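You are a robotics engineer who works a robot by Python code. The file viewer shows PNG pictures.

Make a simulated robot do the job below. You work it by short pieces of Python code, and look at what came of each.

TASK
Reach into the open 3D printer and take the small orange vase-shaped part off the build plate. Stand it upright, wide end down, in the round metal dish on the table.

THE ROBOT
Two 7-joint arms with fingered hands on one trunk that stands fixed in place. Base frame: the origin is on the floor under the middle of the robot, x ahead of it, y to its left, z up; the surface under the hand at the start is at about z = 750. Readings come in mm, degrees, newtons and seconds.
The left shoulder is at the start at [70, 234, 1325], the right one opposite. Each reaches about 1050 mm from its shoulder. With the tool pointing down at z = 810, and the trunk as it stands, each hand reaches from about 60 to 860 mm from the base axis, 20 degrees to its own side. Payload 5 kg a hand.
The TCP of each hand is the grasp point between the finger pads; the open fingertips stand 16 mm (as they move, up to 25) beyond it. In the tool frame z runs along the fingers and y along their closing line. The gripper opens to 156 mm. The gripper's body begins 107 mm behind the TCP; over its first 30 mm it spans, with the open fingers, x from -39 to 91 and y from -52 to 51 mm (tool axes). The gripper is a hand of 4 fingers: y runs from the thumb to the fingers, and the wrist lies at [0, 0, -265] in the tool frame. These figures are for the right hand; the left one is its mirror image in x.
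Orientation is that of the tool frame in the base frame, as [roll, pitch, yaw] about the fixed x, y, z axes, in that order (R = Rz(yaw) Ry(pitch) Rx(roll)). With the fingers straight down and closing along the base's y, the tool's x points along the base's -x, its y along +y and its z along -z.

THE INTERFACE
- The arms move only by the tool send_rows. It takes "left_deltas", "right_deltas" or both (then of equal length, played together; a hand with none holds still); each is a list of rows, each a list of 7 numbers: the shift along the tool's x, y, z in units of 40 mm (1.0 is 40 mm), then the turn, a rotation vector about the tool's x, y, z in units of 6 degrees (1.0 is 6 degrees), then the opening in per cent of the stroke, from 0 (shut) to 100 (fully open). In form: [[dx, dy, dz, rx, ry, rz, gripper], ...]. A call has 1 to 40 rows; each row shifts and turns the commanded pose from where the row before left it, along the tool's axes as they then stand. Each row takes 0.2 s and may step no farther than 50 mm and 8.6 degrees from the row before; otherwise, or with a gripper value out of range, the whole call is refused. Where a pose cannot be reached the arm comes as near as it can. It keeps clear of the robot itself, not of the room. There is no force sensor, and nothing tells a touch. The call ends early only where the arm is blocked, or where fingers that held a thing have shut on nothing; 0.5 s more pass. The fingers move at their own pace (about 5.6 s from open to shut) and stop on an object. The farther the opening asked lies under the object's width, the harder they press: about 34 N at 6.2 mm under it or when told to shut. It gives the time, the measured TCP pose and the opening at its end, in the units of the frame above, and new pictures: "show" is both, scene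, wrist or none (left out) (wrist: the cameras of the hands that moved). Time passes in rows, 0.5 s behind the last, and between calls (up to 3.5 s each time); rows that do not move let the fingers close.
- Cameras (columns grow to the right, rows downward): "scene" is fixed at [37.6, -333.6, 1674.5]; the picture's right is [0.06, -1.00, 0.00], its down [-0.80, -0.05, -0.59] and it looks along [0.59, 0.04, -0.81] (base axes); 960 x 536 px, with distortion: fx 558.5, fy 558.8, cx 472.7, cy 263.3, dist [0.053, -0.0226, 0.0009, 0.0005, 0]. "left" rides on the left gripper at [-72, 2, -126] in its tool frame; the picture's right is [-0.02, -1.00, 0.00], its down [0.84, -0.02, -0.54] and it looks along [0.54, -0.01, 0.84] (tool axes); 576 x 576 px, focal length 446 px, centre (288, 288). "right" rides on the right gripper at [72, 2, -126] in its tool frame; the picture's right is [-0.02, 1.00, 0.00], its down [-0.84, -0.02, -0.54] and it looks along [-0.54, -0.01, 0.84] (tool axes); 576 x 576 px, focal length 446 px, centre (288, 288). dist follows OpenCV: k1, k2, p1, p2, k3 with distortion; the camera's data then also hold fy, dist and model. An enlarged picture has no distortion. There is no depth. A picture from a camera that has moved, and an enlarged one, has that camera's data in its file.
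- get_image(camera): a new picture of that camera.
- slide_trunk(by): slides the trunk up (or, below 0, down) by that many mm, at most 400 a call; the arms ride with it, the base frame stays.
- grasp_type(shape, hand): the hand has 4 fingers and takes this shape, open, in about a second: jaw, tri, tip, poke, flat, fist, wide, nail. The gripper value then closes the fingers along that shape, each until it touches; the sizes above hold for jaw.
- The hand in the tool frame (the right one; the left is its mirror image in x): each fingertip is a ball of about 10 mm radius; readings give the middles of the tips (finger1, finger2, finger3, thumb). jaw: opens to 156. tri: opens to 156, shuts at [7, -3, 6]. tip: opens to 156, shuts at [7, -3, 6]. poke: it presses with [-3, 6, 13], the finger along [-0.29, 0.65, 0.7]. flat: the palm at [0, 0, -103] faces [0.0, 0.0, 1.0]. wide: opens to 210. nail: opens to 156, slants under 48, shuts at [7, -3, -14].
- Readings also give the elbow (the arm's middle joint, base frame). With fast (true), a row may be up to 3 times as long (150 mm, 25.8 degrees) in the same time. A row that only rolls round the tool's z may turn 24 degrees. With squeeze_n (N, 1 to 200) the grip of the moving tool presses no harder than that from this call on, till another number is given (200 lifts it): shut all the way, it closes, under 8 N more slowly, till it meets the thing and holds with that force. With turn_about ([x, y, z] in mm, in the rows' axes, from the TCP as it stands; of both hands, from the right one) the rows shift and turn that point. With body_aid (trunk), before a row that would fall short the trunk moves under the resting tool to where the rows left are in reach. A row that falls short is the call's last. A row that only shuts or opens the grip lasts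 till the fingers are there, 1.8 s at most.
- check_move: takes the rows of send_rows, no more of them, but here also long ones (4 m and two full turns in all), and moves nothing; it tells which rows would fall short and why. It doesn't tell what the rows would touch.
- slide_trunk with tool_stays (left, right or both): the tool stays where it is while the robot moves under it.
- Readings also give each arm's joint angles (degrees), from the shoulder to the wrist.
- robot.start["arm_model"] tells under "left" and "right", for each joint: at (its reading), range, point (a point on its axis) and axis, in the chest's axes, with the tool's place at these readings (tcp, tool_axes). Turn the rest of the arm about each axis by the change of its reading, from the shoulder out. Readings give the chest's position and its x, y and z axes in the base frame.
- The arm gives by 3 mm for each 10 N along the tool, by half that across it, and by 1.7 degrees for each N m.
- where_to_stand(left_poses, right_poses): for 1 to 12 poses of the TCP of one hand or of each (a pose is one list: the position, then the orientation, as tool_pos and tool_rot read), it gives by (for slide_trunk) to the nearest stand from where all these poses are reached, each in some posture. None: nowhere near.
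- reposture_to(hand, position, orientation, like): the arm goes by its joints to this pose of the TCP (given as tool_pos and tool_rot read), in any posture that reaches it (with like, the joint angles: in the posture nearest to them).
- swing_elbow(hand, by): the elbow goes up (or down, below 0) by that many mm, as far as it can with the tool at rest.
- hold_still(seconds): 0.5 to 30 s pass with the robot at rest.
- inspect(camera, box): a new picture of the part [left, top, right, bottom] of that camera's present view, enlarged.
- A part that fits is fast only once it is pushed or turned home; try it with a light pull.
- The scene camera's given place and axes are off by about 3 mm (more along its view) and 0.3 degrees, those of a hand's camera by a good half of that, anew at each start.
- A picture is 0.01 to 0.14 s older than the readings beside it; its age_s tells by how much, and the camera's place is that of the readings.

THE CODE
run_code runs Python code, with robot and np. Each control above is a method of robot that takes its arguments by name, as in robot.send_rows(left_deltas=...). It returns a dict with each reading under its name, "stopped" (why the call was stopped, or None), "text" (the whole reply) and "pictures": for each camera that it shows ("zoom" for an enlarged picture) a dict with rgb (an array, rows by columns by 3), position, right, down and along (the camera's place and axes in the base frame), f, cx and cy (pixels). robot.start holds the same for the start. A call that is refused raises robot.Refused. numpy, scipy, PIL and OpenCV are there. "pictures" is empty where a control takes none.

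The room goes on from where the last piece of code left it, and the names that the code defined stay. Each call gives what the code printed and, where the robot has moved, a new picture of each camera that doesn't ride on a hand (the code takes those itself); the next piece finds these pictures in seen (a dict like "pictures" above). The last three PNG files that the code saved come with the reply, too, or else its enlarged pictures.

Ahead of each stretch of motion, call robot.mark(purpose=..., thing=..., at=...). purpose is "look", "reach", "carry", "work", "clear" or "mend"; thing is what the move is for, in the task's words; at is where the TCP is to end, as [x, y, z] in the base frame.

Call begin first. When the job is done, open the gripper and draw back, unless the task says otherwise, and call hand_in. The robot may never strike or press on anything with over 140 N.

Request:
begin()

```text
The code runs in /workdir/runs/start0.
time: 0.0
left_tool_pos: [593.9, -39.3, 1158.7]
left_tool_rot: [-180.0, 0.0, 180.0]
left_opening: 155.8
left_shape: jaw
left_fingertips: [[-21.7, 87.9, 6.8], [22.2, 87.7, 6.4], [22.2, -88.3, 5.5], [-22.0, -88.9, 5.8]]
left_joint angles: [86.4, 20.5, -72.3, 80.4, -96.3, 105.6, -31.5]
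left_elbow: [411.6, 327.9, 1312.4]
right_tool_pos: [513.9, -533.3, 1183.1]
right_tool_rot: [-180.0, 0.0, -179.9]
right_opening: 156.0
right_shape: jaw
right_fingertips: [[21.7, 87.1, 5.5], [-21.9, 86.7, 5.6], [-22.0, -87.3, 5.9], [22.6, -87.5, 6.3]]
right_joint angles: [6.2, 97.9, 2.9, 91.3, -81.9, 98.9, 91.7]
right_elbow: [97.6, -580.3, 1379.3]
trunk travel left (down, up): [-711.0, 229.0]
chest position: [1.4, -0.5, 1325.1]
chest axes: [[1.0, 0.0002, -0.0002], [-0.0002, 1.0, 0.0002], [0.0002, -0.0002, 1.0]]
at 0 s; pictures: scene
```

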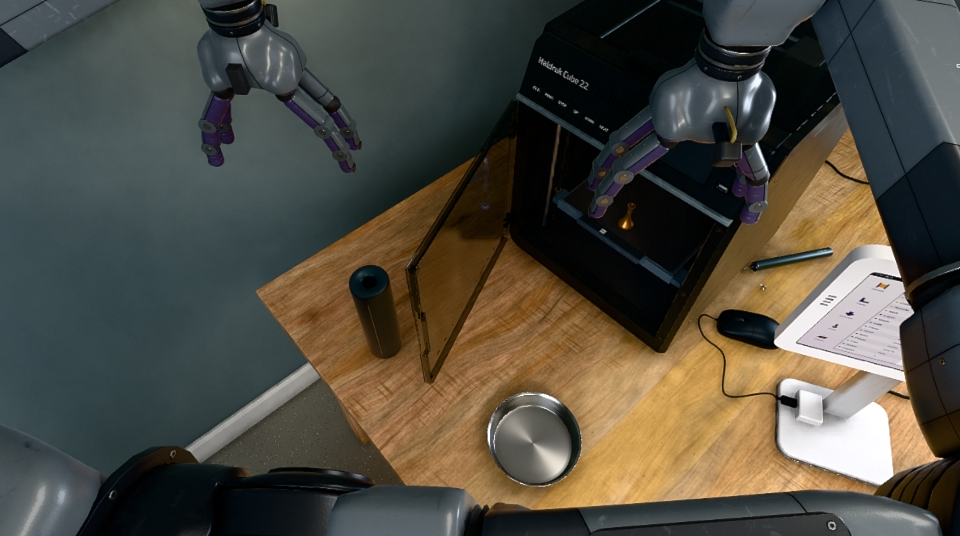

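```python
from PIL import Image
import cv2, json
print(robot.start.keys())
print(robot.start['arm_model'])
sc=robot.start['pictures']['scene']
print({k:v for k,v in sc.items() if k!='rgb'})
z1=robot.inspect(camera='scene',box=[480,60,800,380])['pictures']['zoom']
z2=robot.inspect(camera='scene',box=[580,170,680,260])['pictures']['zoom']
r=robot.get_image(camera='right')['pictures']['right']
for n,z in (('z1',z1),('z2',z2),('r',r)):
    print({k:v for k,v in z.items() if k!='rgb'},z['rgb'].shape)
    Image.fromarray(z['rgb']).save(n+'.png')
```

```text
dict_keys(['stopped', 'text', 'time', 'left_tool_pos', 'left_tool_rot', 'left_opening', 'left_shape', 'left_fingertips', 'left_joint angles', 'left_elbow', 'right_tool_pos', 'right_tool_rot', 'right_opening', 'right_shape', 'right_fingertips', 'right_joint angles', 'right_elbow', 'trunk travel left (down, up)', 'chest position', 'chest axes', 'pictures', 'arm_model'])
{'left': {'at': [86.36, 20.52, -72.26, 80.42, -96.3, 105.6, -31.49], 'range': [[-66.0, 170.0], [-23.0, 147.0], [-147.0, 147.0], [2.0, 144.0], [-164.0, 164.0], [-115.0, 115.0], [-172.0, 172.0]], 'point': [[69.8, 157.3, 0.1], [69.8, 233.9, 0.0], [168.3, 270.8, -6.2], [409.8, 327.8, -11.5], [506.2, 233.0, 21.4], [592.9, -38.5, 98.8], [592.9, -38.5, 43.8]], 'axis': [[0.0, -1.0, 0.0002], [0.0633, 0.0002, 0.998], [-0.9347, -0.3505, 0.0594], [0.0463, -0.2855, -0.9573], [-0.5032, 0.8212, -0.2693], [0.8527, 0.5224, 0.0], [-0.0001, 0.0003, 1.0]], 'slides': [False, False, False, False, False, False, False], 'tcp': [593.0, -38.5, -165.8], 'tool_axes': [[-1.0, -0.0001, -0.0001], [-0.0001, 1.0, -0.0003], [0.0001, -0.0003, -1.0]]}, 'right': {'at': [6.23, 97.88, 2.89, 91.33, -81.86, 98.9, 91.7], 'range': [[-66.0, 170.0], [-23.0, 147.0], [-147.0, 147.0], [2.0, 144.0], [-164.0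, 164.0], [-115.0, 115.0], [-172.0, 172.0]], 'point': [[69.8, -156.7, 0.1], [69.8, -233.3, 0.1], [68.2, -337.7, 14.5], [97.0, -581.1, 53.3], [230.8, -609.6, 78.8], [512.5, -533.2, 123.4], [512.5, -533.2, 68.4]], 'axis': [[0.0, -1.0, 0.0002], [-0.9941, 0.0, -0.1086], [-0.0149, -0.9905, 0.1364], [-0.1576, 0.1371, 0.9779], [0.9875, 0.03, 0.155], [-0.0303, 0.9995, -0.0001], [0.0002, -0.0001, -1.0]], 'slides': [False, False, False, False, False, False, False], 'tcp': [512.5, -533.2, -141.3], 'tool_axes': [[-1.0, -0.0007, -0.0002], [-0.0007, 1.0, -0.0001], [0.0002, -0.0001, -1.0]]}}
{'position': array([  37.6, -333.6, 1674.5]), 'right': array([ 0.0606, -0.9982,  0.    ]), 'down': array([-0.8041, -0.0488, -0.5925]), 'along': array([ 0.5914,  0.0359, -0.8056]), 'f': 558.5, 'cx': 472.7, 'cy': 263.3, 'fy': 558.8, 'dist': array([ 0.053 , -0.0226,  0.0009,  0.0005,  0.    ]), 'model': 'radial', 'age_s': 0.092}
{'position': array([  37.6, -333.6, 1674.5]), 'right': array([ 0.0606, -0.9982,  0.    ]), 'down': array([-0.8041, -0.0488, -0.5925]), 'along': array([ 0.5914,  0.0359, -0.8056]), 'f': 943.2, 'cx': 201.8, 'cy': 341.1, 'age_s': 0.092} (538, 960, 3)
{'position': array([  37.6, -333.6, 1674.5]), 'right': array([ 0.0606, -0.9982,  0.    ]), 'down': array([-0.8041, -0.0488, -0.5925]), 'along': array([ 0.5914,  0.0359, -0.8056]), 'f': 3348.9, 'cx': -457.8, 'cy': 557.4, 'age_s': 0.092} (538, 960, 3)
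{'position': array([ 442.3, -533. , 1308.7]), 'right': array([2.510e-02, 9.997e-01, 9.000e-04]), 'down': array([ 0.8383, -0.0216,  0.5449]), 'along': array([ 0.5447, -0.0129, -0.8385]), 'f': 445.8, 'cx': 288.0, 'cy': 288.0, 'age_s': 0.03} (576, 576, 3)
at 0 s; pictures: z1.png, z2.png, r.png
```

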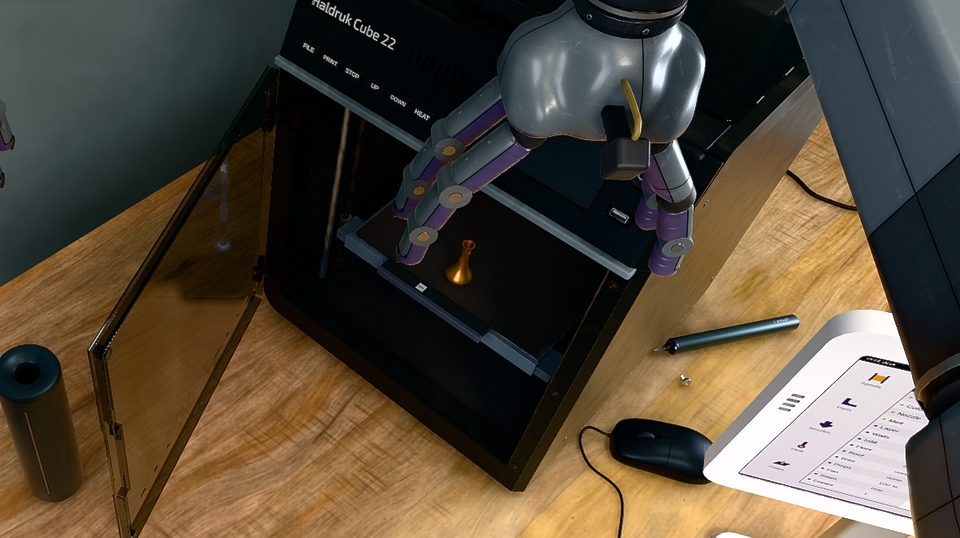

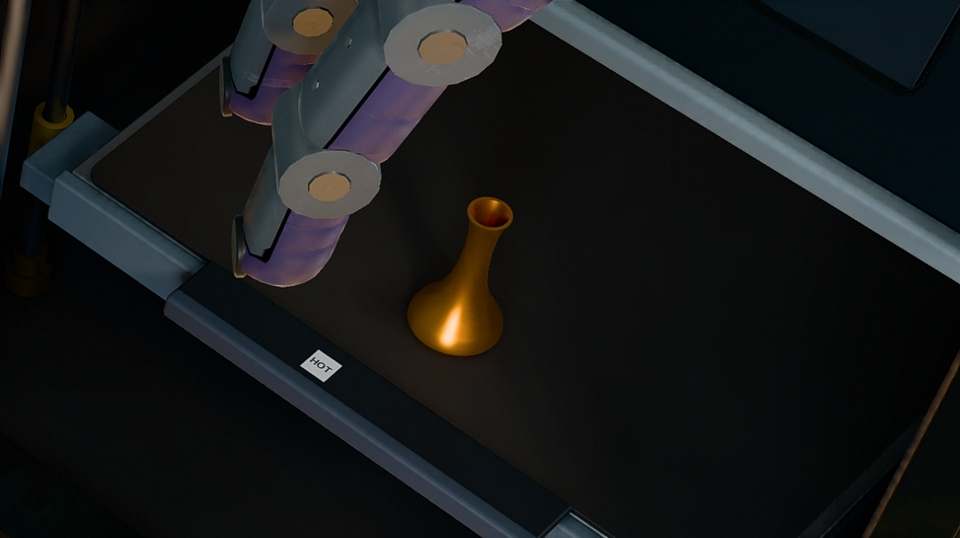

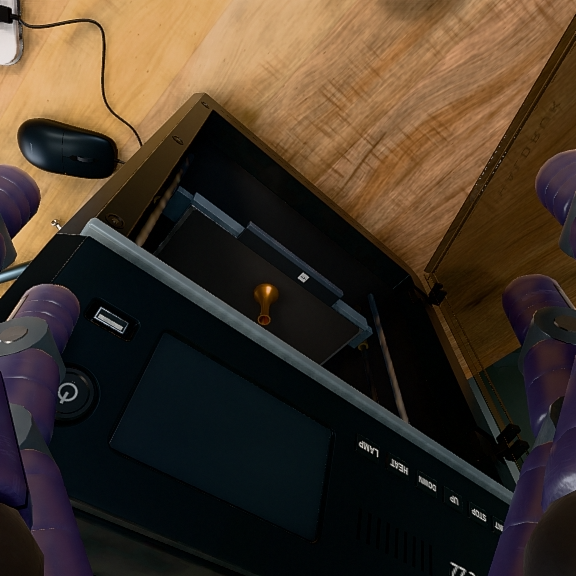

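```python
def bright(im,g=0.55):
    return (255*(im/255.0)**g).astype(np.uint8)
rz=robot.inspect(camera='right',box=[217,255,313,351])['pictures']['zoom']
l=robot.get_image(camera='left')['pictures']['left']
rz2=robot.inspect(camera='right',box=[60,70,420,430])['pictures']['zoom']
for n,z in (('rz',rz),('l',l),('rz2',rz2)):
    print({k:v for k,v in z.items() if k!='rgb'},z['rgb'].shape)
    Image.fromarray(bright(z['rgb'],0.7)).save(n+'.png')
```

```text
{'position': array([ 442.3, -533. , 1308.7]), 'right': array([2.510e-02, 9.997e-01, 9.000e-04]), 'down': array([ 0.8383, -0.0216,  0.5449]), 'along': array([ 0.5447, -0.0129, -0.8385]), 'f': 2674.5, 'cx': 426.0, 'cy': 198.0, 'age_s': 0.03} (576, 576, 3)
{'position': array([ 666.1,  -38.2, 1286.1]), 'right': array([ 2.440e-02, -9.997e-01,  4.000e-04]), 'down': array([-0.8383, -0.0201,  0.5449]), 'along': array([-0.5446, -0.0136, -0.8386]), 'f': 445.8, 'cx': 288.0, 'cy': 288.0, 'age_s': 0.049} (576, 576, 3)
{'position': array([ 442.3, -533. , 1308.7]), 'right': array([2.510e-02, 9.997e-01, 9.000e-04]), 'down': array([ 0.8383, -0.0216,  0.5449]), 'along': array([ 0.5447, -0.0129, -0.8385]), 'f': 713.2, 'cx': 364.8, 'cy': 348.8, 'age_s': 0.03} (576, 576, 3)
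at 0 s; pictures: rz.png, l.png, rz2.png
```

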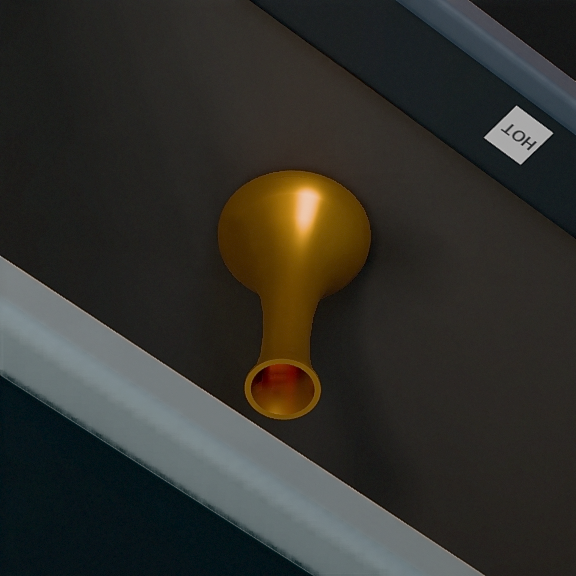

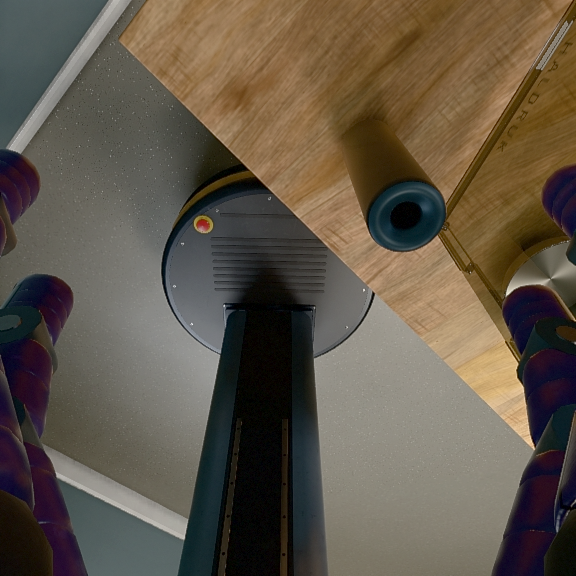

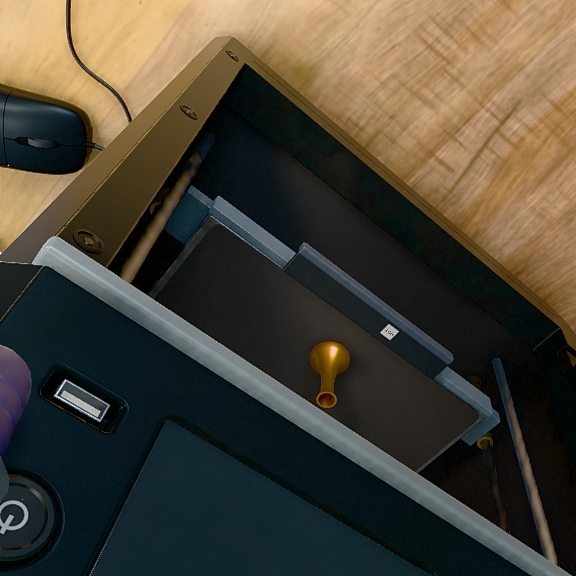

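```python
def ray(c,u,v):
    if 'dist' in c:
        K=np.array([[c['f'],0,c['cx']],[0,c['fy'],c['cy']],[0,0,1]])
        x,y=cv2.undistortPoints(np.array([[[u,v]]],float),K,np.array(c['dist']))[0,0]
    else:
        x,y=(u-c['cx'])/c['f'],(v-c['cy'])/c['f']
    d=np.array(c['along'])+x*np.array(c['right'])+y*np.array(c['down'])
    return np.array(c['position'],float),d/np.linalg.norm(d)
def tri(*rs):
    A=np.zeros((3,3));b=np.zeros(3)
    for p,d in rs:
        M=np.eye(3)-np.outer(d,d);A+=M;b+=M@p
    X=np.linalg.solve(A,b)
    return X,[round(float(np.linalg.norm(np.cross(X-p,d))),1) for p,d in rs]
def onz(c,u,v,z):
    p,d=ray(c,u,v);return p+d*(z-p[2])/d[2]
def proj(c,X):
    X=np.atleast_2d(X)-c['position']
    P=np.stack([X@c['right'],X@c['down'],X@c['along']],1)
    if 'dist' in c:
        K=np.array([[c['f'],0,c['cx']],[0,c['fy'],c['cy']],[0,0,1]])
        return cv2.projectPoints(P,np.zeros(3),np.zeros(3),K,np.array(c['dist']))[0][:,0]
    return np.stack([c['cx']+c['f']*P[:,0]/P[:,2],c['cy']+c['f']*P[:,1]/P[:,2]],1)
np.set_printoptions(precision=1,suppress=True)
print('mouth',tri(ray(z2,490,212),ray(rz,283,389)))
print('bulb',tri(ray(z2,455,317),ray(rz,294,235)))
print('hot',tri(ray(z2,321,366),ray(rz,518,135)))
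print('bottom right',tri(ray(z1,519,490),ray(r,201,93)))
print('bar right',tri(ray(z1,632,274),ray(r,88,224)))
print('plate left',tri(ray(z2,76,172),ray(rz2,487,413)))
za=robot.inspect(camera='scene',box=[600,200,780,360])['pictures']['zoom']
zb=robot.inspect(camera='scene',box=[480,80,660,260])['pictures']['zoom']
zd=robot.inspect(camera='scene',box=[475,380,595,500])['pictures']['zoom']
for n,z in (('za',za),('zb',zb)):
    Image.fromarray(bright(z['rgb'],0.5)).save(n+'.png')
Image.fromarray(zd['rgb']).save('zd.png')
```

```text
mouth (array([ 699.8, -563.3,  964.3]), [2.2, 2.2])
bulb (array([ 703.2, -564.1,  914.5]), [2.5, 2.5])
hot (array([ 686.5, -524.2,  909.2]), [2.7, 2.7])
bottom right (array([ 526.7, -637.4,  770.7]), [5.6, 5.6])
bar right (array([ 527.5, -631.3, 1120.3]), [3.7, 3.7])
plate left (array([ 754.4, -454.9,  913.2]), [0.6, 0.6])
at 0 s; pictures: za.png, zb.png, zd.png
```

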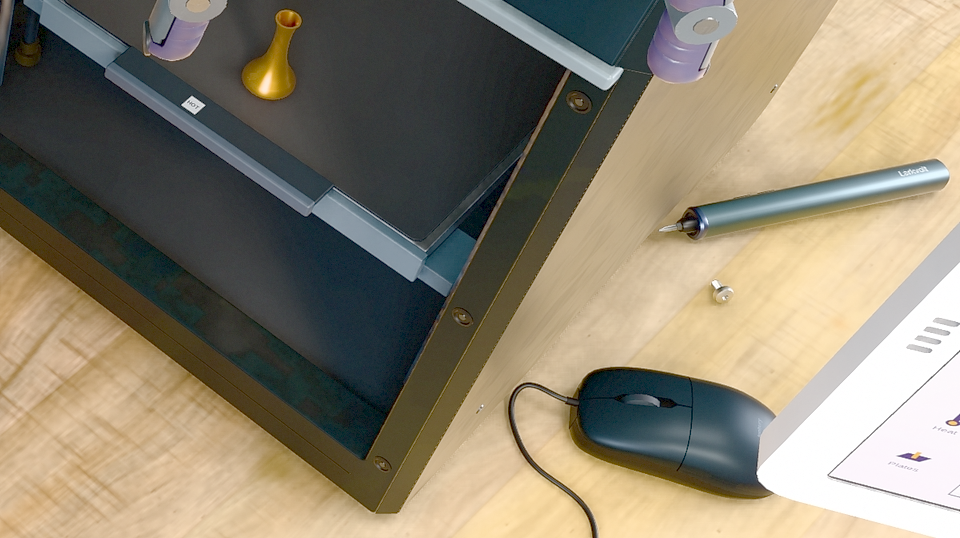

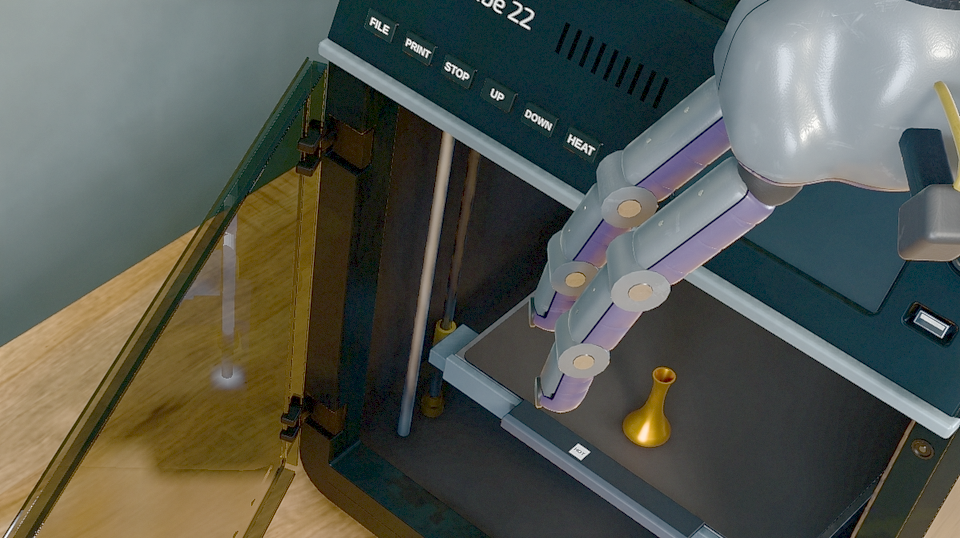

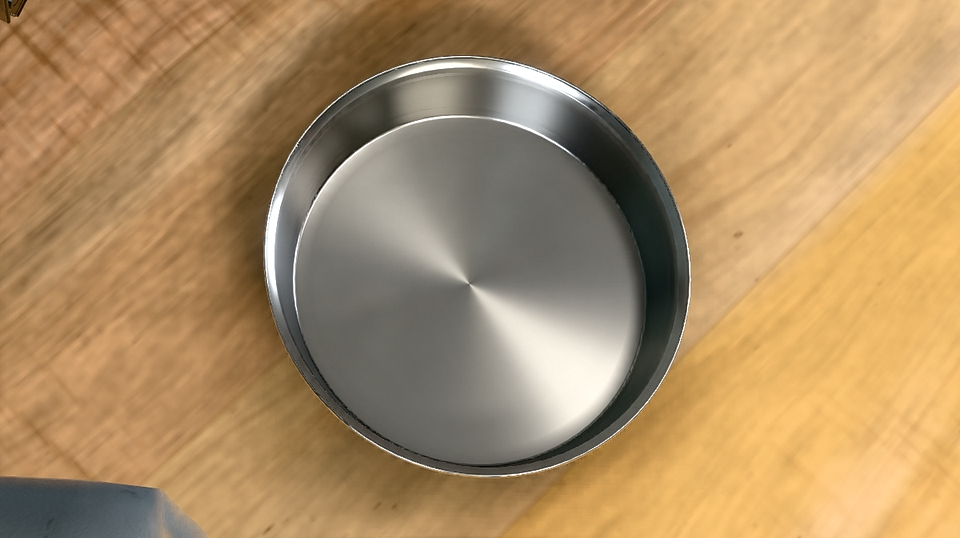

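```python
print('screw',onz(za,722,293,753),onz(r,57,224,753),tri(ray(za,722,293),ray(r,57,224)))
print('corner',onz(za,387,513,750),onz(rz2,225,37,750),tri(ray(za,376,513),ray(rz2,233,37)))
for a,b in (((382,464),(232,55)),((462,317),(188,111)),((579,101),(89,241)),((367,458),(244,63)),((415,281),(217,197)),((308,215),(304,243)),((106,76),(453,359))):
    print(a,tri(ray(za,*a),ray(rz2,*b)))
print('inner left bottom',tri(ray(zb,329,466),ray(rz2,561,329)))
print('rod bottom',tri(ray(zb,403,434),ray(rz2,497,359)))
print('hinge low',tri(ray(zb,291,420),ray(r,437,294)))
print('hinge up',tri(ray(zb,310,150),ray(r,512,442)))
print('door top free corner',tri(ray(sc,408,268),ray(l,441,226)))
print('door bottom free corner',tri(ray(sc,429,382),ray(l,522,362)), onz(sc,429,382,780))
print('bottle top',tri(ray(sc,369,281),ray(l,406,215)))
print('table corner',tri(ray(sc,257,291),ray(l,120,40)))
print('dish centre',onz(zd,470,285,752), tri(ray(zd,470,285),ray(l,550,279)))
for p in ((295,285),(645,295),(465,116),(480,465)): print(onz(zd,*p,752))
for h in (775,780,785,790):
    P=np.array([onz(zd,*p,h) for p in ((264,260),(690,275),(465,55),(495,477),(330,104),(625,122),(343,421),(640,400))])
    A=np.c_[2*P[:,:2],np.ones(len(P))];s=np.linalg.lstsq(A,(P[:,:2]**2).sum(1),rcond=None)[0]
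    print(h,s[:2],np.sqrt(s[2]+s[0]**2+s[1]**2))
print('tablet base',onz(sc,780,380,755),onz(sc,778,452,755),'tablet corner',onz(sc,775,343,850),onz(sc,775,343,950))
```

```text
screw [ 690.2 -864.1  753. ] [ 691.5 -852.8  753. ] (array([ 699.8, -867.7,  737. ]), [4.9, 4.9])
corner [ 534.5 -648.6  750. ] [ 532.2 -636.5  750. ] (array([ 528.1, -632.9,  764.5]), [5.1, 5.1])
(382, 464) (array([ 532.3, -625.9,  809.4]), [3.9, 3.9])
(462, 317) (array([ 533.1, -626.3,  946.8]), [3.5, 3.5])
(579, 101) (array([ 535.6, -627.5, 1097.7]), [3.5, 3.5])
(367, 458) (array([ 538. , -619.6,  805.3]), [4.3, 4.3])
(415, 281) (array([ 605.6, -635.6,  872. ]), [4.4, 4.4])
(308, 215) (array([ 627. , -578.6,  897. ]), [3.9, 3.9])
(106, 76) (array([ 712.5, -480.8,  901.4]), [4.0, 4.0])
inner left bottom (array([ 746. , -382.1,  813. ]), [3.0, 3.0])
rod bottom (array([ 774.1, -431.6,  814.6]), [2.0, 2.0])
hinge low (array([ 753.9, -355.6,  846.9]), [1.8, 1.8])
hinge up (array([ 753.6, -355.7, 1069.4]), [0.4, 0.4])
door top free corner (array([ 528.6, -182.5,  968.4]), [22.6, 22.6])
door bottom free corner (array([ 365.9, -264.4,  957.1]), [12.8, 12.8]) [ 437.7 -234.2  780. ]
bottle top (array([ 522.7, -139.3,  952. ]), [2.3, 2.3])
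table corner (array([625.8, 134.4, 745.7]), [4.4, 4.4])
dish centre [ 353.3 -413.8  752. ] (array([ 349.2, -411.6,  760.7]), [1.8, 1.8])
[ 349.4 -350.   752. ]
[ 353.5 -477.5  752. ]
[ 417.9 -412.1  752. ]
[ 290.  -417.1  752. ]
775 [ 356.7 -413.7] 76.04652719282352
780 [ 354.9 -413.3] 75.62381164422423
785 [ 353.2 -412.8] 75.20109609562574
790 [ 351.4 -412.4] 74.77838054702924
tablet base [ 493.  -843.8  755. ] [ 365.8 -807.   755. ] tablet corner [ 511.6 -800.4  850. ] [ 454.1 -743.8  950. ]
at 0 s; pictures: none, as the robot has not moved
```

```python
from scipy.spatial.transform import Rotation as Rot, Slerp
def Rof(yaw,p):
    y,p=np.radians([yaw,p])
    z=np.array([np.cos(p)*np.cos(y),np.cos(p)*np.sin(y),-np.sin(p)]);yy=np.array([-np.sin(y),np.cos(y),0])
    return np.stack([np.cross(yy,z),yy,z],1)
def rpy(R): return Rot.from_matrix(R).as_euler('xyz',degrees=True)
def Rr(e): return Rot.from_euler('xyz',e,degrees=True).as_matrix()
def rows_from(p,R,poses):
    out=[]
    for q,S,g in poses:
        d=R.T@(q-p)/40; w=Rot.from_matrix(R.T@S).as_rotvec(degrees=True)/6
        out.append([*map(float,d),*map(float,w),float(g)]);p,R=q,S
    return out
def bez(P,t):
    P=[np.array(p,float) for p in P]
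    while len(P)>1: P=[(1-t)*a+t*b for a,b in zip(P,P[1:])]
    return P[0]
def ease(t): return t*t*(3-2*t)
def curve(P,R0,R1,n,g):
    s=Slerp([0,1],Rot.from_matrix([R0,R1]))
    return [(bez(P,ease(i/n)),s(ease(i/n)).as_matrix(),g) for i in range(1,n+1)]
st=robot.start
p0=np.array(st['right_tool_pos']);R0=Rr(st['right_tool_rot'])
C0=np.array([538,-620,0.]);tt=np.array([.658,.753,0]);nn=np.array([.753,-.658,0])
V=np.array([701,-562,950.])
print('door top',onz(sc,408,268,1105),onz(l,441,226,780))
for yaw in (-40,-32,-25):
    R1=Rof(yaw,35);h=np.array([np.cos(np.radians(yaw)),np.sin(np.radians(yaw)),0])
    pre=V-140*h+[0,0,35]
    path=curve([p0,p0-45*nn+[0,0,-30],pre-50*h+[0,0,40],pre],R0,R1,18,35)
    full=path+[(V,R1,35),(V+[0,0,12],R1,5),(pre,R1,5),(np.array([450,-440,930.]),Rof(yaw/2,35),5),(np.array([352,-411,870.]),Rof(10,35),5),(np.array([352,-411,795.]),Rof(10,35),5)]
    print(yaw,robot.check_move(right_deltas=rows_from(p0,R0,full))['text'])
```

```text
door top [ 443.4 -227.5 1105. ] [ 433.8 -234.1  780. ]
-40 right hand would fall short: row 22, 23 (row 22: joint 5, 7 at its end (1 is at the shoulder); short by 139.0 mm and 17.0 degrees; another posture of the arm reaches the last pose; with body_aid the robot looks for a place from which the rows are in reach)
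right fingertips at the last pose, as now bent (base frame): [[328.0, -327.0, 774.0], [353.0, -322.0, 810.0], [383.0, -494.0, 810.0], [358.0, -498.0, 774.0]]
-32 right hand would fall short: row 22 (row 22: joint 1, 5, 7 at its end (1 is at the shoulder); short by 114.0 mm and 12.0 degrees; another posture of the arm reaches the last pose; with body_aid the robot looks for a place from which the rows are in reach)
right fingertips at the last pose, as now bent (base frame): [[328.0, -326.0, 774.0], [353.0, -322.0, 810.0], [383.0, -494.0, 810.0], [358.0, -498.0, 774.0]]
-25 every row is in reach
right fingertips at the last pose, as now bent (base frame): [[328.0, -326.0, 774.0], [353.0, -322.0, 810.0], [383.0, -493.0, 810.0], [358.0, -498.0, 774.0]]
at 0 s; pictures: scene
```

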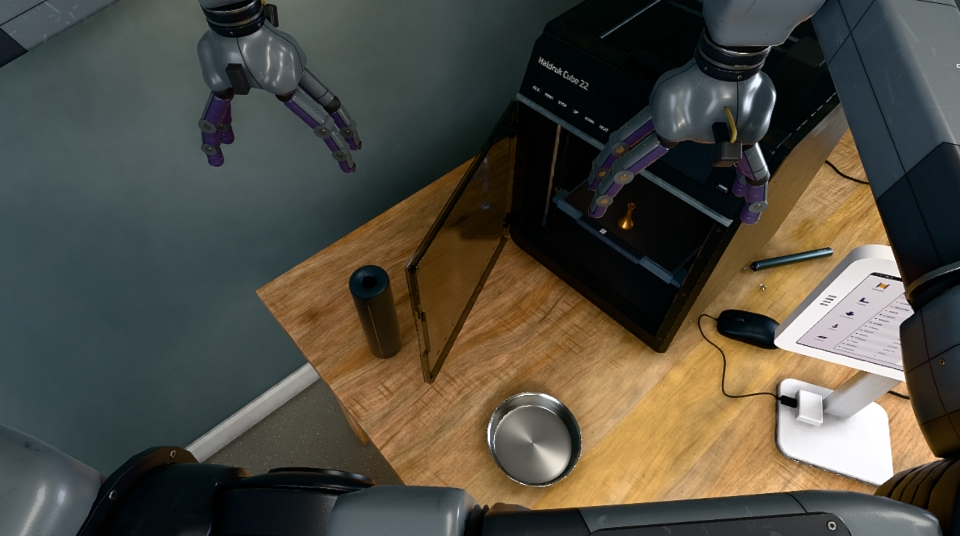

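```python
am=robot.start['arm_model']['right'];chest=np.array(st['chest position'])
at=np.array(am['at']);rng=np.array(am['range']);PT=np.array(am['point']);AX=np.array(am['axis'])
def fk(q):
    R=np.eye(3);t=np.zeros(3);pts=[];axs=[]
    for i in range(7):
        pts.append(R@PT[i]+t+chest);axs.append(R@AX[i])
        Ri=Rot.from_rotvec(AX[i]/np.linalg.norm(AX[i])*np.radians(q[i]-at[i])).as_matrix()
        t=t+R@(PT[i]-Ri@PT[i]);R=R@Ri
    return R@np.array(am['tcp'])+t+chest,R@np.array(am['tool_axes']).T,np.array(pts),np.array(axs)
def ik(q,p,R):
    q=q.copy()
    for k in range(100):
        x,S,pts,axs=fk(q)
        e=np.r_[(p-x)/300,Rot.from_matrix(R@S.T).as_rotvec()]
        if np.linalg.norm(e)<1e-4:break
        if np.linalg.norm(e)>.03:e*=.03/np.linalg.norm(e)
        J=np.vstack([np.cross(axs,x-pts).T/300,axs.T])
        q=np.clip(q+np.degrees(J.T@np.linalg.solve(J@J.T+1e-4*np.eye(6),e)),rng[:,0],rng[:,1])
    return q
for yaw in (-32,-25,-18):
    R1=Rof(yaw,35);h=np.array([np.cos(np.radians(yaw)),np.sin(np.radians(yaw)),0])
    pre=V-140*h+[0,0,35]
    path=curve([p0,p0-45*nn+[0,0,-30],pre-50*h+[0,0,40],pre],R0,R1,6,35)
    full=path+[(V,R1,35),(pre,R1,5)]+curve([pre,pre-100*h,[352,-411,950],[352,-411,795]],R1,Rof(15,35),6,5)
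    q=at.copy();print(yaw)
    for p,R,g in full:
        q=ik(q,p,R);x,S,pts,_=fk(q);print(p,q,'elb',pts[3],'wr',pts[5])
```

```text
-32
[ 507.9 -526.5 1174.9] [ 31.6  99.  -22.9  97.2 -82.6  94.   95.6] elb [  74.7 -582.8 1377.5] wr [ 489.7 -521.  1438.9]
[ 504.5 -509.1 1143.2] [ 37.3 110.9 -37.3 109.7 -80.4  73.3 105.2] elb [  27.3 -569.2 1425.9] wr [ 442.5 -486.8 1399.6]
[ 519.5 -489.5 1087.8] [ 36.7 113.9 -44.3 120.6 -95.7  55.  126.5] elb [  17.4 -564.2 1436.8] wr [ 406.4 -440.4 1322.1]
[ 547.7 -479.7 1030.6] [  33.2  106.6  -47.   125.9 -126.9   51.7  157.7] elb [  47.6 -577.4 1402.1] wr [ 393.6 -399.8 1230.5]
[ 572.6 -483.   995.3] [  42.5   97.2  -61.   126.4 -151.4   57.6  172. ] elb [  72.4 -586.  1347.6] wr [ 395.6 -378.2 1161.8]
[ 582.3 -487.8  985. ] [  48.    94.2  -68.7  125.7 -159.7   60.   172. ] elb [  82.9 -586.5 1330.8] wr [ 398.4 -372.9 1136.9]
[ 701. -562.  950.] [  49.7   80.   -67.2   98.5 -156.2   48.8  170.1] elb [ 148.7 -574.6 1276.3] wr [ 517.1 -447.1 1101.9]
[ 582.3 -487.8  985. ] [  52.6   94.1  -73.2  125.8 -159.7   60.1  172. ] elb [  81.9 -586.5 1329.1] wr [ 398.4 -372.9 1136.9]
[ 562.5 -476.5  984.4] [  63.4   97.8  -85.3  129.7 -161.4   57.1  172. ] elb [  58.9 -586.4 1334.5] wr [ 372.  -373.  1136.3]
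[ 507.7 -452.4  976.5] [  86.5  111.  -111.7  138.1 -164.    47.3  171.3] elb [ -26.8 -572.8 1319.2] wr [ 302.9 -376.6 1129.9]
[ 435.3 -429.5  948.1] [  94.1  132.7 -126.5  141.3 -164.    26.5  145.4] elb [-145.5 -510.1 1290. ] wr [ 220.9 -397.5 1100. ]
[ 377.7 -415.9  892.8] [  87.8  136.  -132.2  135.2 -164.     6.2  133.6] elb [-165.5 -495.2 1312.3] wr [ 161.2 -426.6 1044.7]
[ 354.3 -411.4  827.5] [  90.9  130.1 -141.6  124.  -164.    -5.8  126.3] elb [-139.2 -515.6 1296.1] wr [ 141.9 -454.7  979.4]
[ 352. -411.  795.] [  95.3  126.3 -147.   117.8 -164.    -9.9  124.1] elb [-118.9 -527.6 1280.1] wr [ 144.8 -468.9  948.4]
-25
[ 507.7 -526.9 1174.9] [ 34.9  98.1 -25.5  97.1 -83.3  94.8  95. ] elb [  75.1 -583.6 1371.5] wr [ 489.3 -522.5 1438.9]
[ 502.7 -512.4 1143.2] [ 39.9 110.9 -40.  109.3 -79.6  73.1 102.1] elb [  22.6 -569.5 1422.6] wr [ 439.5 -495.  1399.7]
[ 514.3 -499.  1087.8] [ 40.5 115.8 -49.5 119.9 -91.8  51.8 118.6] elb [   2.5 -560.9 1438.5] wr [ 397.7 -460.4 1322.3]
[ 539.7 -494.5 1030.6] [  38.4  111.1  -54.5  125.  -122.5   42.4  149. ] elb [  23.  -571.1 1416.9] wr [ 378.4 -431.3 1230.8]
[ 564.  -498.8  995.3] [  43.   103.5  -63.9  126.3 -150.1   45.7  172. ] elb [  45.6 -582.4 1373.9] wr [ 376.1 -415.4 1161.9]
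[ 574.1 -502.8  985. ] [  60.7  100.3  -82.6  126.  -159.6   48.3  172. ] elb [  46.7 -585.3 1343.9] wr [ 377.6 -411.2 1136.9]
[ 701. -562.  950.] [  61.8   83.1  -81.4   98.2 -153.5   39.6  166.5] elb [ 139.2 -578.7 1294.5] wr [ 504.5 -470.4 1101.9]
[ 574.1 -502.8  985. ] [  76.2  100.7  -97.1  125.9 -159.3   48.6  172. ] elb [  37.9 -585.1 1329.3] wr [ 377.6 -411.2 1136.9]
[ 553.4 -493.3  984.4] [  77.1  104.8  -99.2  129.3 -160.5   45.5  172. ] elb [  13.1 -581.8 1333.2] wr [ 352.4 -412.  1136.3]
[ 498.4 -469.5  976.5] [  79.5  115.7 -105.8  136.5 -164.    36.   166.5] elb [ -52.4 -564.  1339.2] wr [ 288.6 -414.7 1128.4]
[ 429.1 -441.1  948.1] [  85.   130.6 -119.3  139.7 -164.    19.7  148.7] elb [-136.1 -519.4 1327.2] wr [ 213.1 -422.2 1100. ]
[ 375.5 -420.   892.8] [  85.   134.5 -130.   134.3 -164.     3.7  134.6] elb [-158.  -502.1 1324.2] wr [ 159.4 -437.5 1044.7]
[ 354.1 -411.8  827.5] [  90.4  129.6 -141.2  123.7 -164.    -6.3  126.5] elb [-136.8 -517.6 1298.2] wr [ 142.1 -457.   979.4]
[ 352. -411.  795.] [  95.3  126.3 -147.   117.8 -164.    -9.9  124.1] elb [-118.9 -527.6 1280.1] wr [ 144.8 -468.9  948.4]
-18
[ 507.6 -527.2 1174.9] [ 38.4  97.4 -28.3  96.9 -83.9  95.5  94.5] elb [  75.5 -584.3 1366.4] wr [ 489.  -524.1 1438.9]
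[ 501.3 -515.9 1143.2] [ 42.5 110.8 -42.5 108.7 -78.9  73.1  99.1] elb [  18.7 -570.1 1418.4] wr [ 437.2 -503.3 1399.7]
[ 510.3 -509.1 1087.8] [ 44.2 117.1 -54.4 118.7 -87.7  49.5 110.1] elb [ -10.  -558.8 1436.3] wr [ 391.1 -481.2 1322.4]
[ 533.5 -510.1 1030.6] [  42.5  114.5  -61.2  122.8 -115.1   34.   136.3] elb [   2.4 -565.5 1423.9] wr [ 366.7 -464.2 1231. ]
[ 557.4 -515.6  995.3] [  47.6  108.   -70.2  124.3 -146.9   33.8  164.1] elb [  20.3 -577.5 1387. ] wr [ 361.1 -454.7 1162. ]
[ 567.9 -518.7  985. ] [  56.4  105.2  -80.2  124.3 -158.3   35.7  172. ] elb [  23.4 -581.3 1363.7] wr [ 361.7 -451.8 1136.9]
[ 701. -562.  950.] [  57.    85.3  -77.2   96.7 -148.8   30.6  157.8] elb [ 126.1 -581.4 1298.3] wr [ 494.8 -495.  1101.9]
[ 567.9 -518.7  985. ] [  56.4  105.2  -80.2  124.3 -158.3   35.7  172. ] elb [  23.4 -581.3 1363.7] wr [ 361.7 -451.8 1136.9]
[ 546.4 -511.2  984.4] [  57.9  108.8  -83.2  127.4 -160.1   32.8  172. ] elb [   3.4 -576.9 1372.4] wr [ 337.5 -453.  1136.3]
[ 491.3 -487.6  976.5] [  67.2  118.   -96.1  134.  -164.    25.2  167.1] elb [ -55.5 -559.4 1374.6] wr [ 277.4 -452.  1128.3]
[ 424.3 -453.3  948.1] [  77.4  129.4 -113.3  137.4 -164.    13.1  150.6] elb [-126.5 -524.5 1356. ] wr [ 207.5 -447.6 1100. ]
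[ 373.8 -424.4  892.8] [  82.3  133.  -127.8  133.2 -164.     1.1  135.5] elb [-150.1 -508.5 1335. ] wr [ 158.4 -448.7 1044.7]
[ 353.9 -412.2  827.5] [  89.9  129.1 -140.8  123.5 -164.    -6.8  126.6] elb [-134.3 -519.6 1300.1] wr [ 142.3 -459.4  979.4]
[ 352. -411.  795.] [  95.3  126.3 -147.   117.8 -164.    -9.9  124.1] elb [-118.9 -527.6 1280.1] wr [ 144.8 -468.9  948.4]
at 0 s; pictures: none, as the robot has not moved
```

```python
from scipy.optimize import least_squares
def ik_e(q,p,R,ez):
    def f(q):
        x,S,pts,_=fk(q);return np.r_[(p-x),300*Rot.from_matrix(R@S.T).as_rotvec(),.05*(pts[3][2]-ez)]
    return least_squares(f,q).x
D=np.array([352,-411,795.])
for pit in (35,42):
  for name,p,yaws in (('V',V,(-25,-10)),('pre',np.array([570,-510,985.]),(-25,-10)),('mid',np.array([430,-440,930.]),(-30,0,30)),('D',D,(-40,-20,0,20,45))):
    for yaw in yaws:
        s=''
        for ez in (1200,1320):
            q=ik_e(np.array([50,100,-80,120,-140,40,140.]),p,Rof(yaw,pit),ez);s+=f' {q.round()} {fk(q)[2][3].round()}'
        print(pit,name,yaw,s)
```

```text
35 V -25  [ 178.  110. -187.   98. -154.   44.  146.] [  99. -563. 1200.] [  98.   81. -121.   98. -154.   39.  173.] [ 153. -577. 1320.]
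35 V -10  [ 167.  111. -176.   92. -130.   28.  113.] [  76. -564. 1200.] [ 108.   86. -131.   94. -140.   19.  148.] [ 126. -582. 1320.]
35 pre -25  [ 132.  120. -143.  126. -157.   51.  146.] [ -29. -548. 1200.] [  86.  103. -106.  126. -159.   48.  171.] [  24. -584. 1320.]
35 pre -10  [ 126.  124. -137.  120. -136.   34.  116.] [ -59. -537. 1200.] [  87.  109. -108.  121. -146.   27.  147.] [ -14. -576. 1320.]
35 mid -30  [ 114.  137. -147.  145. -183.   54.  159.] [-140. -487. 1200.] [  82.  109. -122.  145. -184.   63.  191.] [ -20. -575. 1320.]
35 mid 0  [ 110.  150. -140.  129. -112.   20.   70.] [-194. -430. 1200.] [  86.  130. -123.  134. -156.   12.  137.] [-132. -522. 1320.]
35 mid 30  [ 113.  143. -134.  133. -262.  -40.  217.] [-167. -462. 1200.] [  87.  127. -119.  131. -234.  -22.  203.] [-120. -531. 1320.]
35 D -40  [ -50.   64.  -10.  135. -209.   76.  200.] [ -28. -549. 1200.] [  92.   21. -170.  126. -158.   91.  273.] [ 402. -354. 1306.]
35 D -20  [ 110.  146. -163.  135. -212.   32.  169.] [-186. -440. 1200.] [ -84.  125.    5.  133. -201.   86.  242.] [ 276. -521. 1315.]
35 D 0  [ 105.  144. -154.  120. -147.   -1.  100.] [-186. -454. 1224.] [  75.  106. -144.  133. -236.   41.  213.] [ -10. -577. 1320.]
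35 D 20  [ 109.  150. -152.  128. -264.  -20.  204.] [-199. -423. 1200.] [  79.  111. -142.  111. -131.  -23.   98.] [ -38. -569. 1320.]
35 D 45  [ 114.  138. -147.  116. -242.  -43.  179.] [-144. -484. 1200.] [  79.  108. -131.  108. -182.  -31.  139.] [ -14. -576. 1320.]
42 V -25  [ 183.  110. -189.   95. -143.   48.  136.] [ 111. -561. 1200.] [  96.   81. -117.   94. -137.   39.  157.] [ 156. -576. 1320.]
42 V -10  [ 354.   70. -360.   90. -123.   37.  107.] [  90. -563. 1200.] [ 103.   85. -126.   89. -117.   22.  126.] [ 133. -581. 1320.]
42 pre -25  [ 136.  118. -143.  123. -147.   56.  139.] [ -14. -553. 1200.] [  87.  102. -104.  122. -145.   48.  159.] [  28. -584. 1320.]
42 pre -10  [ 130.  122. -137.  118. -129.   43.  111.] [ -42. -544. 1200.] [  87.  108. -106.  118. -129.   31.  132.] [  -5. -578. 1320.]
42 mid -30  [ 116.  135. -143.  144. -169.   57.  152.] [-129. -496. 1200.] [  84.  112. -118.  144. -169.   59.  181.] [ -33. -571. 1320.]
42 mid 0  [ 112.  147. -136.  131. -119.   31.   81.] [-181. -446. 1200.] [  87.  128. -120.  132. -133.   18.  116.] [-125. -527. 1320.]
42 mid 30  [ 114.  142. -134.  135. -274.  -44.  228.] [-159. -470. 1200.] [  87.  127. -119.  135. -258.  -24.  226.] [-119. -531. 1320.]
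42 D -40  [ -58.   58.    4.  136. -199.   68.  189.] [ -67. -534. 1200.] [  98.   58. -163.  132. -176.   84.  241.] [ 269. -526. 1320.]
42 D -20  [ 110.  146. -158.  135. -190.   33.  152.] [-184. -443. 1200.] [  -8.   94.  -58.  137. -203.   62.  213.] [  88. -586. 1320.]
42 D 0  [ 109.  151. -155.  120. -115.   10.   63.] [-203. -418. 1200.] [  80.  113. -141.  134. -214.   28.  192.] [ -49. -565. 1320.]
42 D 20  [  84.  119. -137.  125. -195.   -1.  161.] [ -79. -553. 1317.] [  83.  117. -136.  121. -172.   -5.  138.] [ -70. -557. 1320.]
42 D 45  [ 113.  139. -147.  121. -257.  -43.  193.] [-150. -479. 1200.] [  82.  113. -130.  117. -212.  -24.  166.] [ -43. -568. 1320.]
at 0 s; pictures: none, as the robot has not moved
```

```python
def pf(X):
    X=np.atleast_2d(X)-C0;return np.stack([X@tt,X@nn,X[:,2]],1)
box=np.array([[x,y,z] for x in(-35,35) for y,z in((97,16),(-97,16),(56,-107),(-56,-107),(45,-265),(-45,-265))]+[[91,0,-107],[91,0,-140]])
for yaw in (-30,):
    R1=Rof(yaw,35);h=np.array([np.cos(np.radians(yaw)),np.sin(np.radians(yaw)),0])
    for back,up in ((140,35),(180,80)):
      pre=V-back*h+[0,0,up]
      for ez in (1250,1330,1380):
        q1=ik_e(np.array([10,90,-30,125,10,-50,0.]),pre,R1,ez);print(back,ez,q1,fk(q1)[2][3])
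        for s in np.linspace(0,1,6):
            x,S,pts,_=fk(at+(q1-at)*s);B=pf(x+box@S.T)
            print('  ',x,'z',S[:,2].round(2),'maxdepth',B[:,1].max().round(),'maxlat',B[:,0].max().round())
```

```text
140 1250 [ 127.7  105.1 -163.5  128.9   -3.   -58.9    5.2] [  25.4 -575.5 1250. ]
   [ 513.9 -533.7 1183.8] z [ 0. -0. -1.] maxdepth 15.0 maxlat 145.0
   [ 588.3 -446.8 1155.8] z [ 0.3  0.3 -0.9] maxdepth 26.0 maxlat 245.0
   [ 646.  -399.6 1168.5] z [ 0.7  0.4 -0.6] maxdepth 40.0 maxlat 307.0
   [ 679.9 -423.9 1173.1] z [ 0.9  0.3 -0.3] maxdepth 75.0 maxlat 316.0
   [ 664.5 -481.2 1109.6] z [ 0.9 -0.1 -0.3] maxdepth 78.0 maxlat 278.0
   [ 579.8 -492.   985. ] z [ 0.7 -0.4 -0.6] maxdepth -1.0 maxlat 225.0
140 1330 [ 47.8  96.4 -88.8 129.1  -2.1 -56.9  20.4] [  67.1 -586.6 1330. ]
   [ 513.9 -533.7 1183.8] z [ 0. -0. -1.] maxdepth 15.0 maxlat 145.0
   [ 592.1 -419.2 1142.2] z [ 0.3  0.3 -0.9] maxdepth 10.0 maxlat 268.0
   [ 649.6 -340.4 1144. ] z [ 0.6  0.5 -0.6] maxdepth 3.0 maxlat 351.0
   [ 687.8 -341.5 1140.9] z [ 0.8  0.4 -0.4] maxdepth 30.0 maxlat 378.0
   [ 677.9 -410.3 1084.7] z [ 0.9  0.  -0.4] maxdepth 49.0 maxlat 338.0
   [ 579.8 -492.   985. ] z [ 0.7 -0.4 -0.6] maxdepth -1.0 maxlat 225.0
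140 1380 [ -3.1 102.7 -41.3 129.1  -1.9 -55.5  30.6] [  98.9 -581.3 1380. ]
   [ 513.9 -533.7 1183.8] z [ 0. -0. -1.] maxdepth 15.0 maxlat 145.0
   [ 592.  -413.5 1139.6] z [ 0.3  0.3 -0.9] maxdepth 5.0 maxlat 274.0
   [ 646.2 -327.3 1132.7] z [ 0.6  0.5 -0.7] maxdepth -9.0 maxlat 362.0
   [ 683.  -320.6 1122.4] z [ 0.8  0.4 -0.5] maxdepth 12.0 maxlat 393.0
   [ 675.1 -390.6 1068.8] z [ 0.9  0.1 -0.5] maxdepth 35.0 maxlat 351.0
   [ 579.8 -492.   985. ] z [ 0.7 -0.4 -0.6] maxdepth -1.0 maxlat 225.0
180 1250 [ 116.9  110.9 -150.4  138.9   -1.2  -63.4   -0.5] [ -13.8 -567.9 1250. ]
   [ 513.9 -533.7 1183.8] z [ 0. -0. -1.] maxdepth 15.0 maxlat 145.0
   [ 586.6 -433.  1163.7] z [ 0.4  0.3 -0.9] maxdepth 17.0 maxlat 251.0
   [ 636.5 -376.5 1187. ] z [ 0.7  0.4 -0.6] maxdepth 18.0 maxlat 314.0
   [ 662. -402. 1206.] z [ 0.9  0.3 -0.3] maxdepth 46.0 maxlat 320.0
   [ 637.3 -467.1 1152.7] z [ 0.9 -0.1 -0.3] maxdepth 47.0 maxlat 272.0
   [ 545.1 -472.  1030. ] z [ 0.7 -0.4 -0.6] maxdepth -41.0 maxlat 218.0
180 1330 [  72.4  103.3 -109.9  139.1   -0.1  -60.8   13.5] [  19.3 -582.8 1330. ]
   [ 513.9 -533.7 1183.8] z [ 0. -0. -1.] maxdepth 15.0 maxlat 145.0
   [ 587.6 -412.7 1152.4] z [ 0.3  0.3 -0.9] maxdepth 3.0 maxlat 268.0
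   [ 636.8 -329.7 1166.3] z [ 0.6  0.5 -0.6] maxdepth -12.0 maxlat 348.0
   [ 667.2 -332.6 1177.8] z [ 0.8  0.4 -0.4] maxdepth 9.0 maxlat 370.0
   [ 649.9 -403.8 1131.1] z [ 0.9 -0.  -0.3] maxdepth 23.0 maxlat 324.0
   [ 545.1 -472.  1030. ] z [ 0.7 -0.4 -0.6] maxdepth -41.0 maxlat 218.0
180 1380 [ 34.1 104.9 -74.2 139.1   0.2 -59.   22.5] [  45.  -581.4 1380. ]
   [ 513.9 -533.7 1183.8] z [ 0. -0. -1.] maxdepth 15.0 maxlat 145.0
   [ 587.2 -405.3 1148.4] z [ 0.3  0.3 -0.9] maxdepth -3.0 maxlat 274.0
   [ 633.5 -313.  1155.1] z [ 0.6  0.5 -0.7] maxdepth -26.0 maxlat 360.0
   [ 663.6 -306.5 1160.3] z [ 0.8  0.4 -0.4] maxdepth -10.0 maxlat 387.0
   [ 649.4 -378.8 1115.8] z [ 0.9  0.  -0.4] maxdepth 9.0 maxlat 342.0
   [ 545.1 -472.  1030. ] z [ 0.7 -0.4 -0.6] maxdepth -41.0 maxlat 218.0
at 0 s; pictures: none, as the robot has not moved
```

```python
for pit in (36,39):
 for yaw in (-20,-15):
  for yd in (0,15,30):
    R1=Rof(yaw,pit);h=np.array([np.cos(np.radians(yaw)),np.sin(np.radians(yaw)),0])
    hh=(h+nn)/np.linalg.norm(h+nn)
    pre=V-140*hh+[0,0,35]
    path=curve([p0,p0-45*nn+[0,0,-30],pre-50*hh+[0,0,40],pre],R0,R1,14,35)
    full=path+[(V,R1,35),(V+[0,0,12],R1,5),(pre,R1,5)]+curve([pre,pre-100*hh,[352,-411,930],[352,-411,795]],R1,Rof(yd,pit),20,5)
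    print(pit,yaw,yd,robot.check_move(right_deltas=rows_from(p0,R0,full))['text'].split('\n')[0])
for p,R,g in path+[(V,R1,0)]:
    B=pf(p+box@R.T);i=B[:,1].argmax();print(p,B[i],B[:,0].min().round(),B[:,0].max().round())
```

```text
36 -20 0 every row is in reach
36 -20 15 every row is in reach
36 -20 30 every row is in reach
36 -15 0 every row is in reach
36 -15 15 every row is in reach
36 -15 30 every row is in reach
39 -20 0 every row is in reach
39 -20 15 every row is in reach
39 -20 30 every row is in reach
39 -15 0 every row is in reach
39 -15 15 every row is in reach
39 -15 30 every row is in reach
[ 512.5 -532.  1181.7] [  -0.6   13.1 1166.3] -47.0 146.0
[ 509.1 -528.4 1177.2] [  -0.7    8.1 1163.6] -46.0 147.0
[ 505.4 -522.8 1168.7] [   0.     1.5 1157.6] -44.0 150.0
[ 503.3 -516.  1155.1] [   2.4   -5.1 1147.3] -41.0 155.0
[ 504.1 -508.4 1136.5] [   6.9  -10.3 1132.3] -34.0 162.0
[ 508.5 -501.1 1113.4] [  13.2  -13.  1113.2] -33.0 171.0
[ 516.4 -494.8 1087.8] [  20.8  -12.8 1091.3] -33.0 182.0
[ 527.  -490.3 1061.8] [  28.6   -9.9 1068.9] -31.0 193.0
[ 538.9 -488.1 1037.8] [  35.6   -4.6 1048. ] -28.0 203.0
[ 550.9 -488.1 1017.7] [  41.1    2.2 1030.4] -26.0 211.0
[ 561.6 -490.  1002.5] [  44.7    9.3 1017.2] -24.0 216.0
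[ 570.1 -492.7  992.4] [  46.5   15.7 1008.4] -22.0 219.0
[ 575.5 -495.1  986.8] [  47.2   20.2 1003.7] -22.0 221.0
[ 577.5 -496.1  985. ] [  47.4   21.9 1002.1] -22.0 222.0
[ 701. -562.  950.] [ 79.  158.3 967.1] 10.0 253.0
at 0 s; pictures: scene
```

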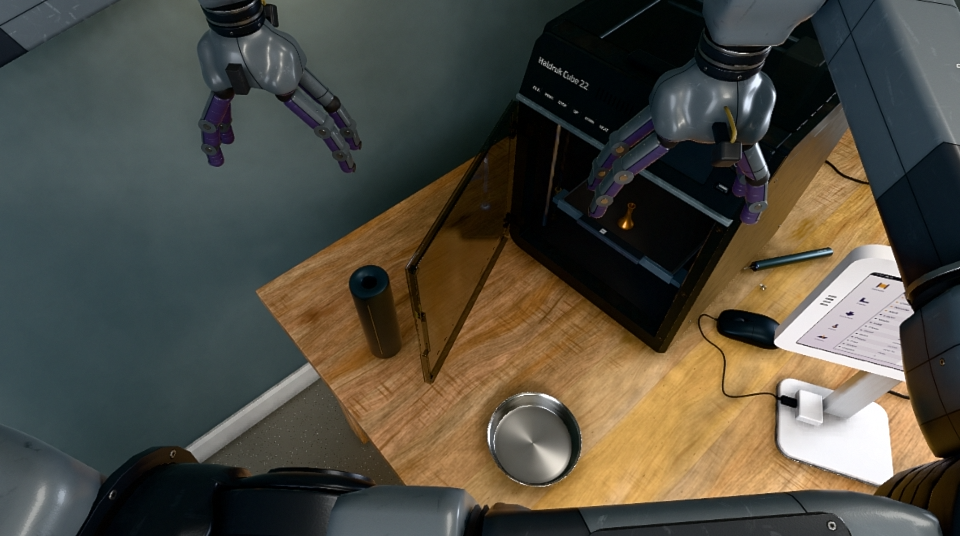

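```python
robot.mark(purpose='reach',thing='small orange vase-shaped part',at=[701,-562,950])
st=robot.grasp_type(shape='tip',hand='right');print(st['text'])
r1=robot.get_image(camera='right')['pictures']['right'];Image.fromarray(bright(r1['rgb'],.7)).save('r1.png')
```

```text
time: 0.9
left_tool_pos: [593.9, -39.4, 1158.7]
left_tool_rot: [-180.0, 0.0, 180.0]
left_opening: 155.8
left_shape: jaw
left_fingertips: [[-21.7, 87.9, 6.8], [22.2, 87.7, 6.4], [22.2, -88.3, 5.5], [-22.0, -88.9, 5.8]]
left_joint angles: [86.4, 20.5, -72.3, 80.4, -96.3, 105.6, -31.5]
left_elbow: [411.1, 328.1, 1313.1]
right_tool_pos: [513.8, -533.3, 1183.1]
right_tool_rot: [-180.0, 0.0, -179.9]
right_opening: 156.0
right_shape: tip
right_fingertips: [[21.7, 87.1, 5.5], [-21.9, 86.7, 5.6], [-22.0, -87.3, 5.9], [22.6, -87.5, 6.3]]
right_joint angles: [6.2, 97.9, 2.9, 91.3, -81.9, 98.9, 91.7]
right_elbow: [97.6, -580.3, 1379.3]
trunk travel left (down, up): [-711.0, 229.0]
chest position: [1.4, -0.5, 1325.1]
chest axes: [[1.0, -0.0001, -0.0002], [0.0001, 1.0, 0.0002], [0.0002, -0.0002, 1.0]]
at 1 s; pictures: scene, r1.png
```

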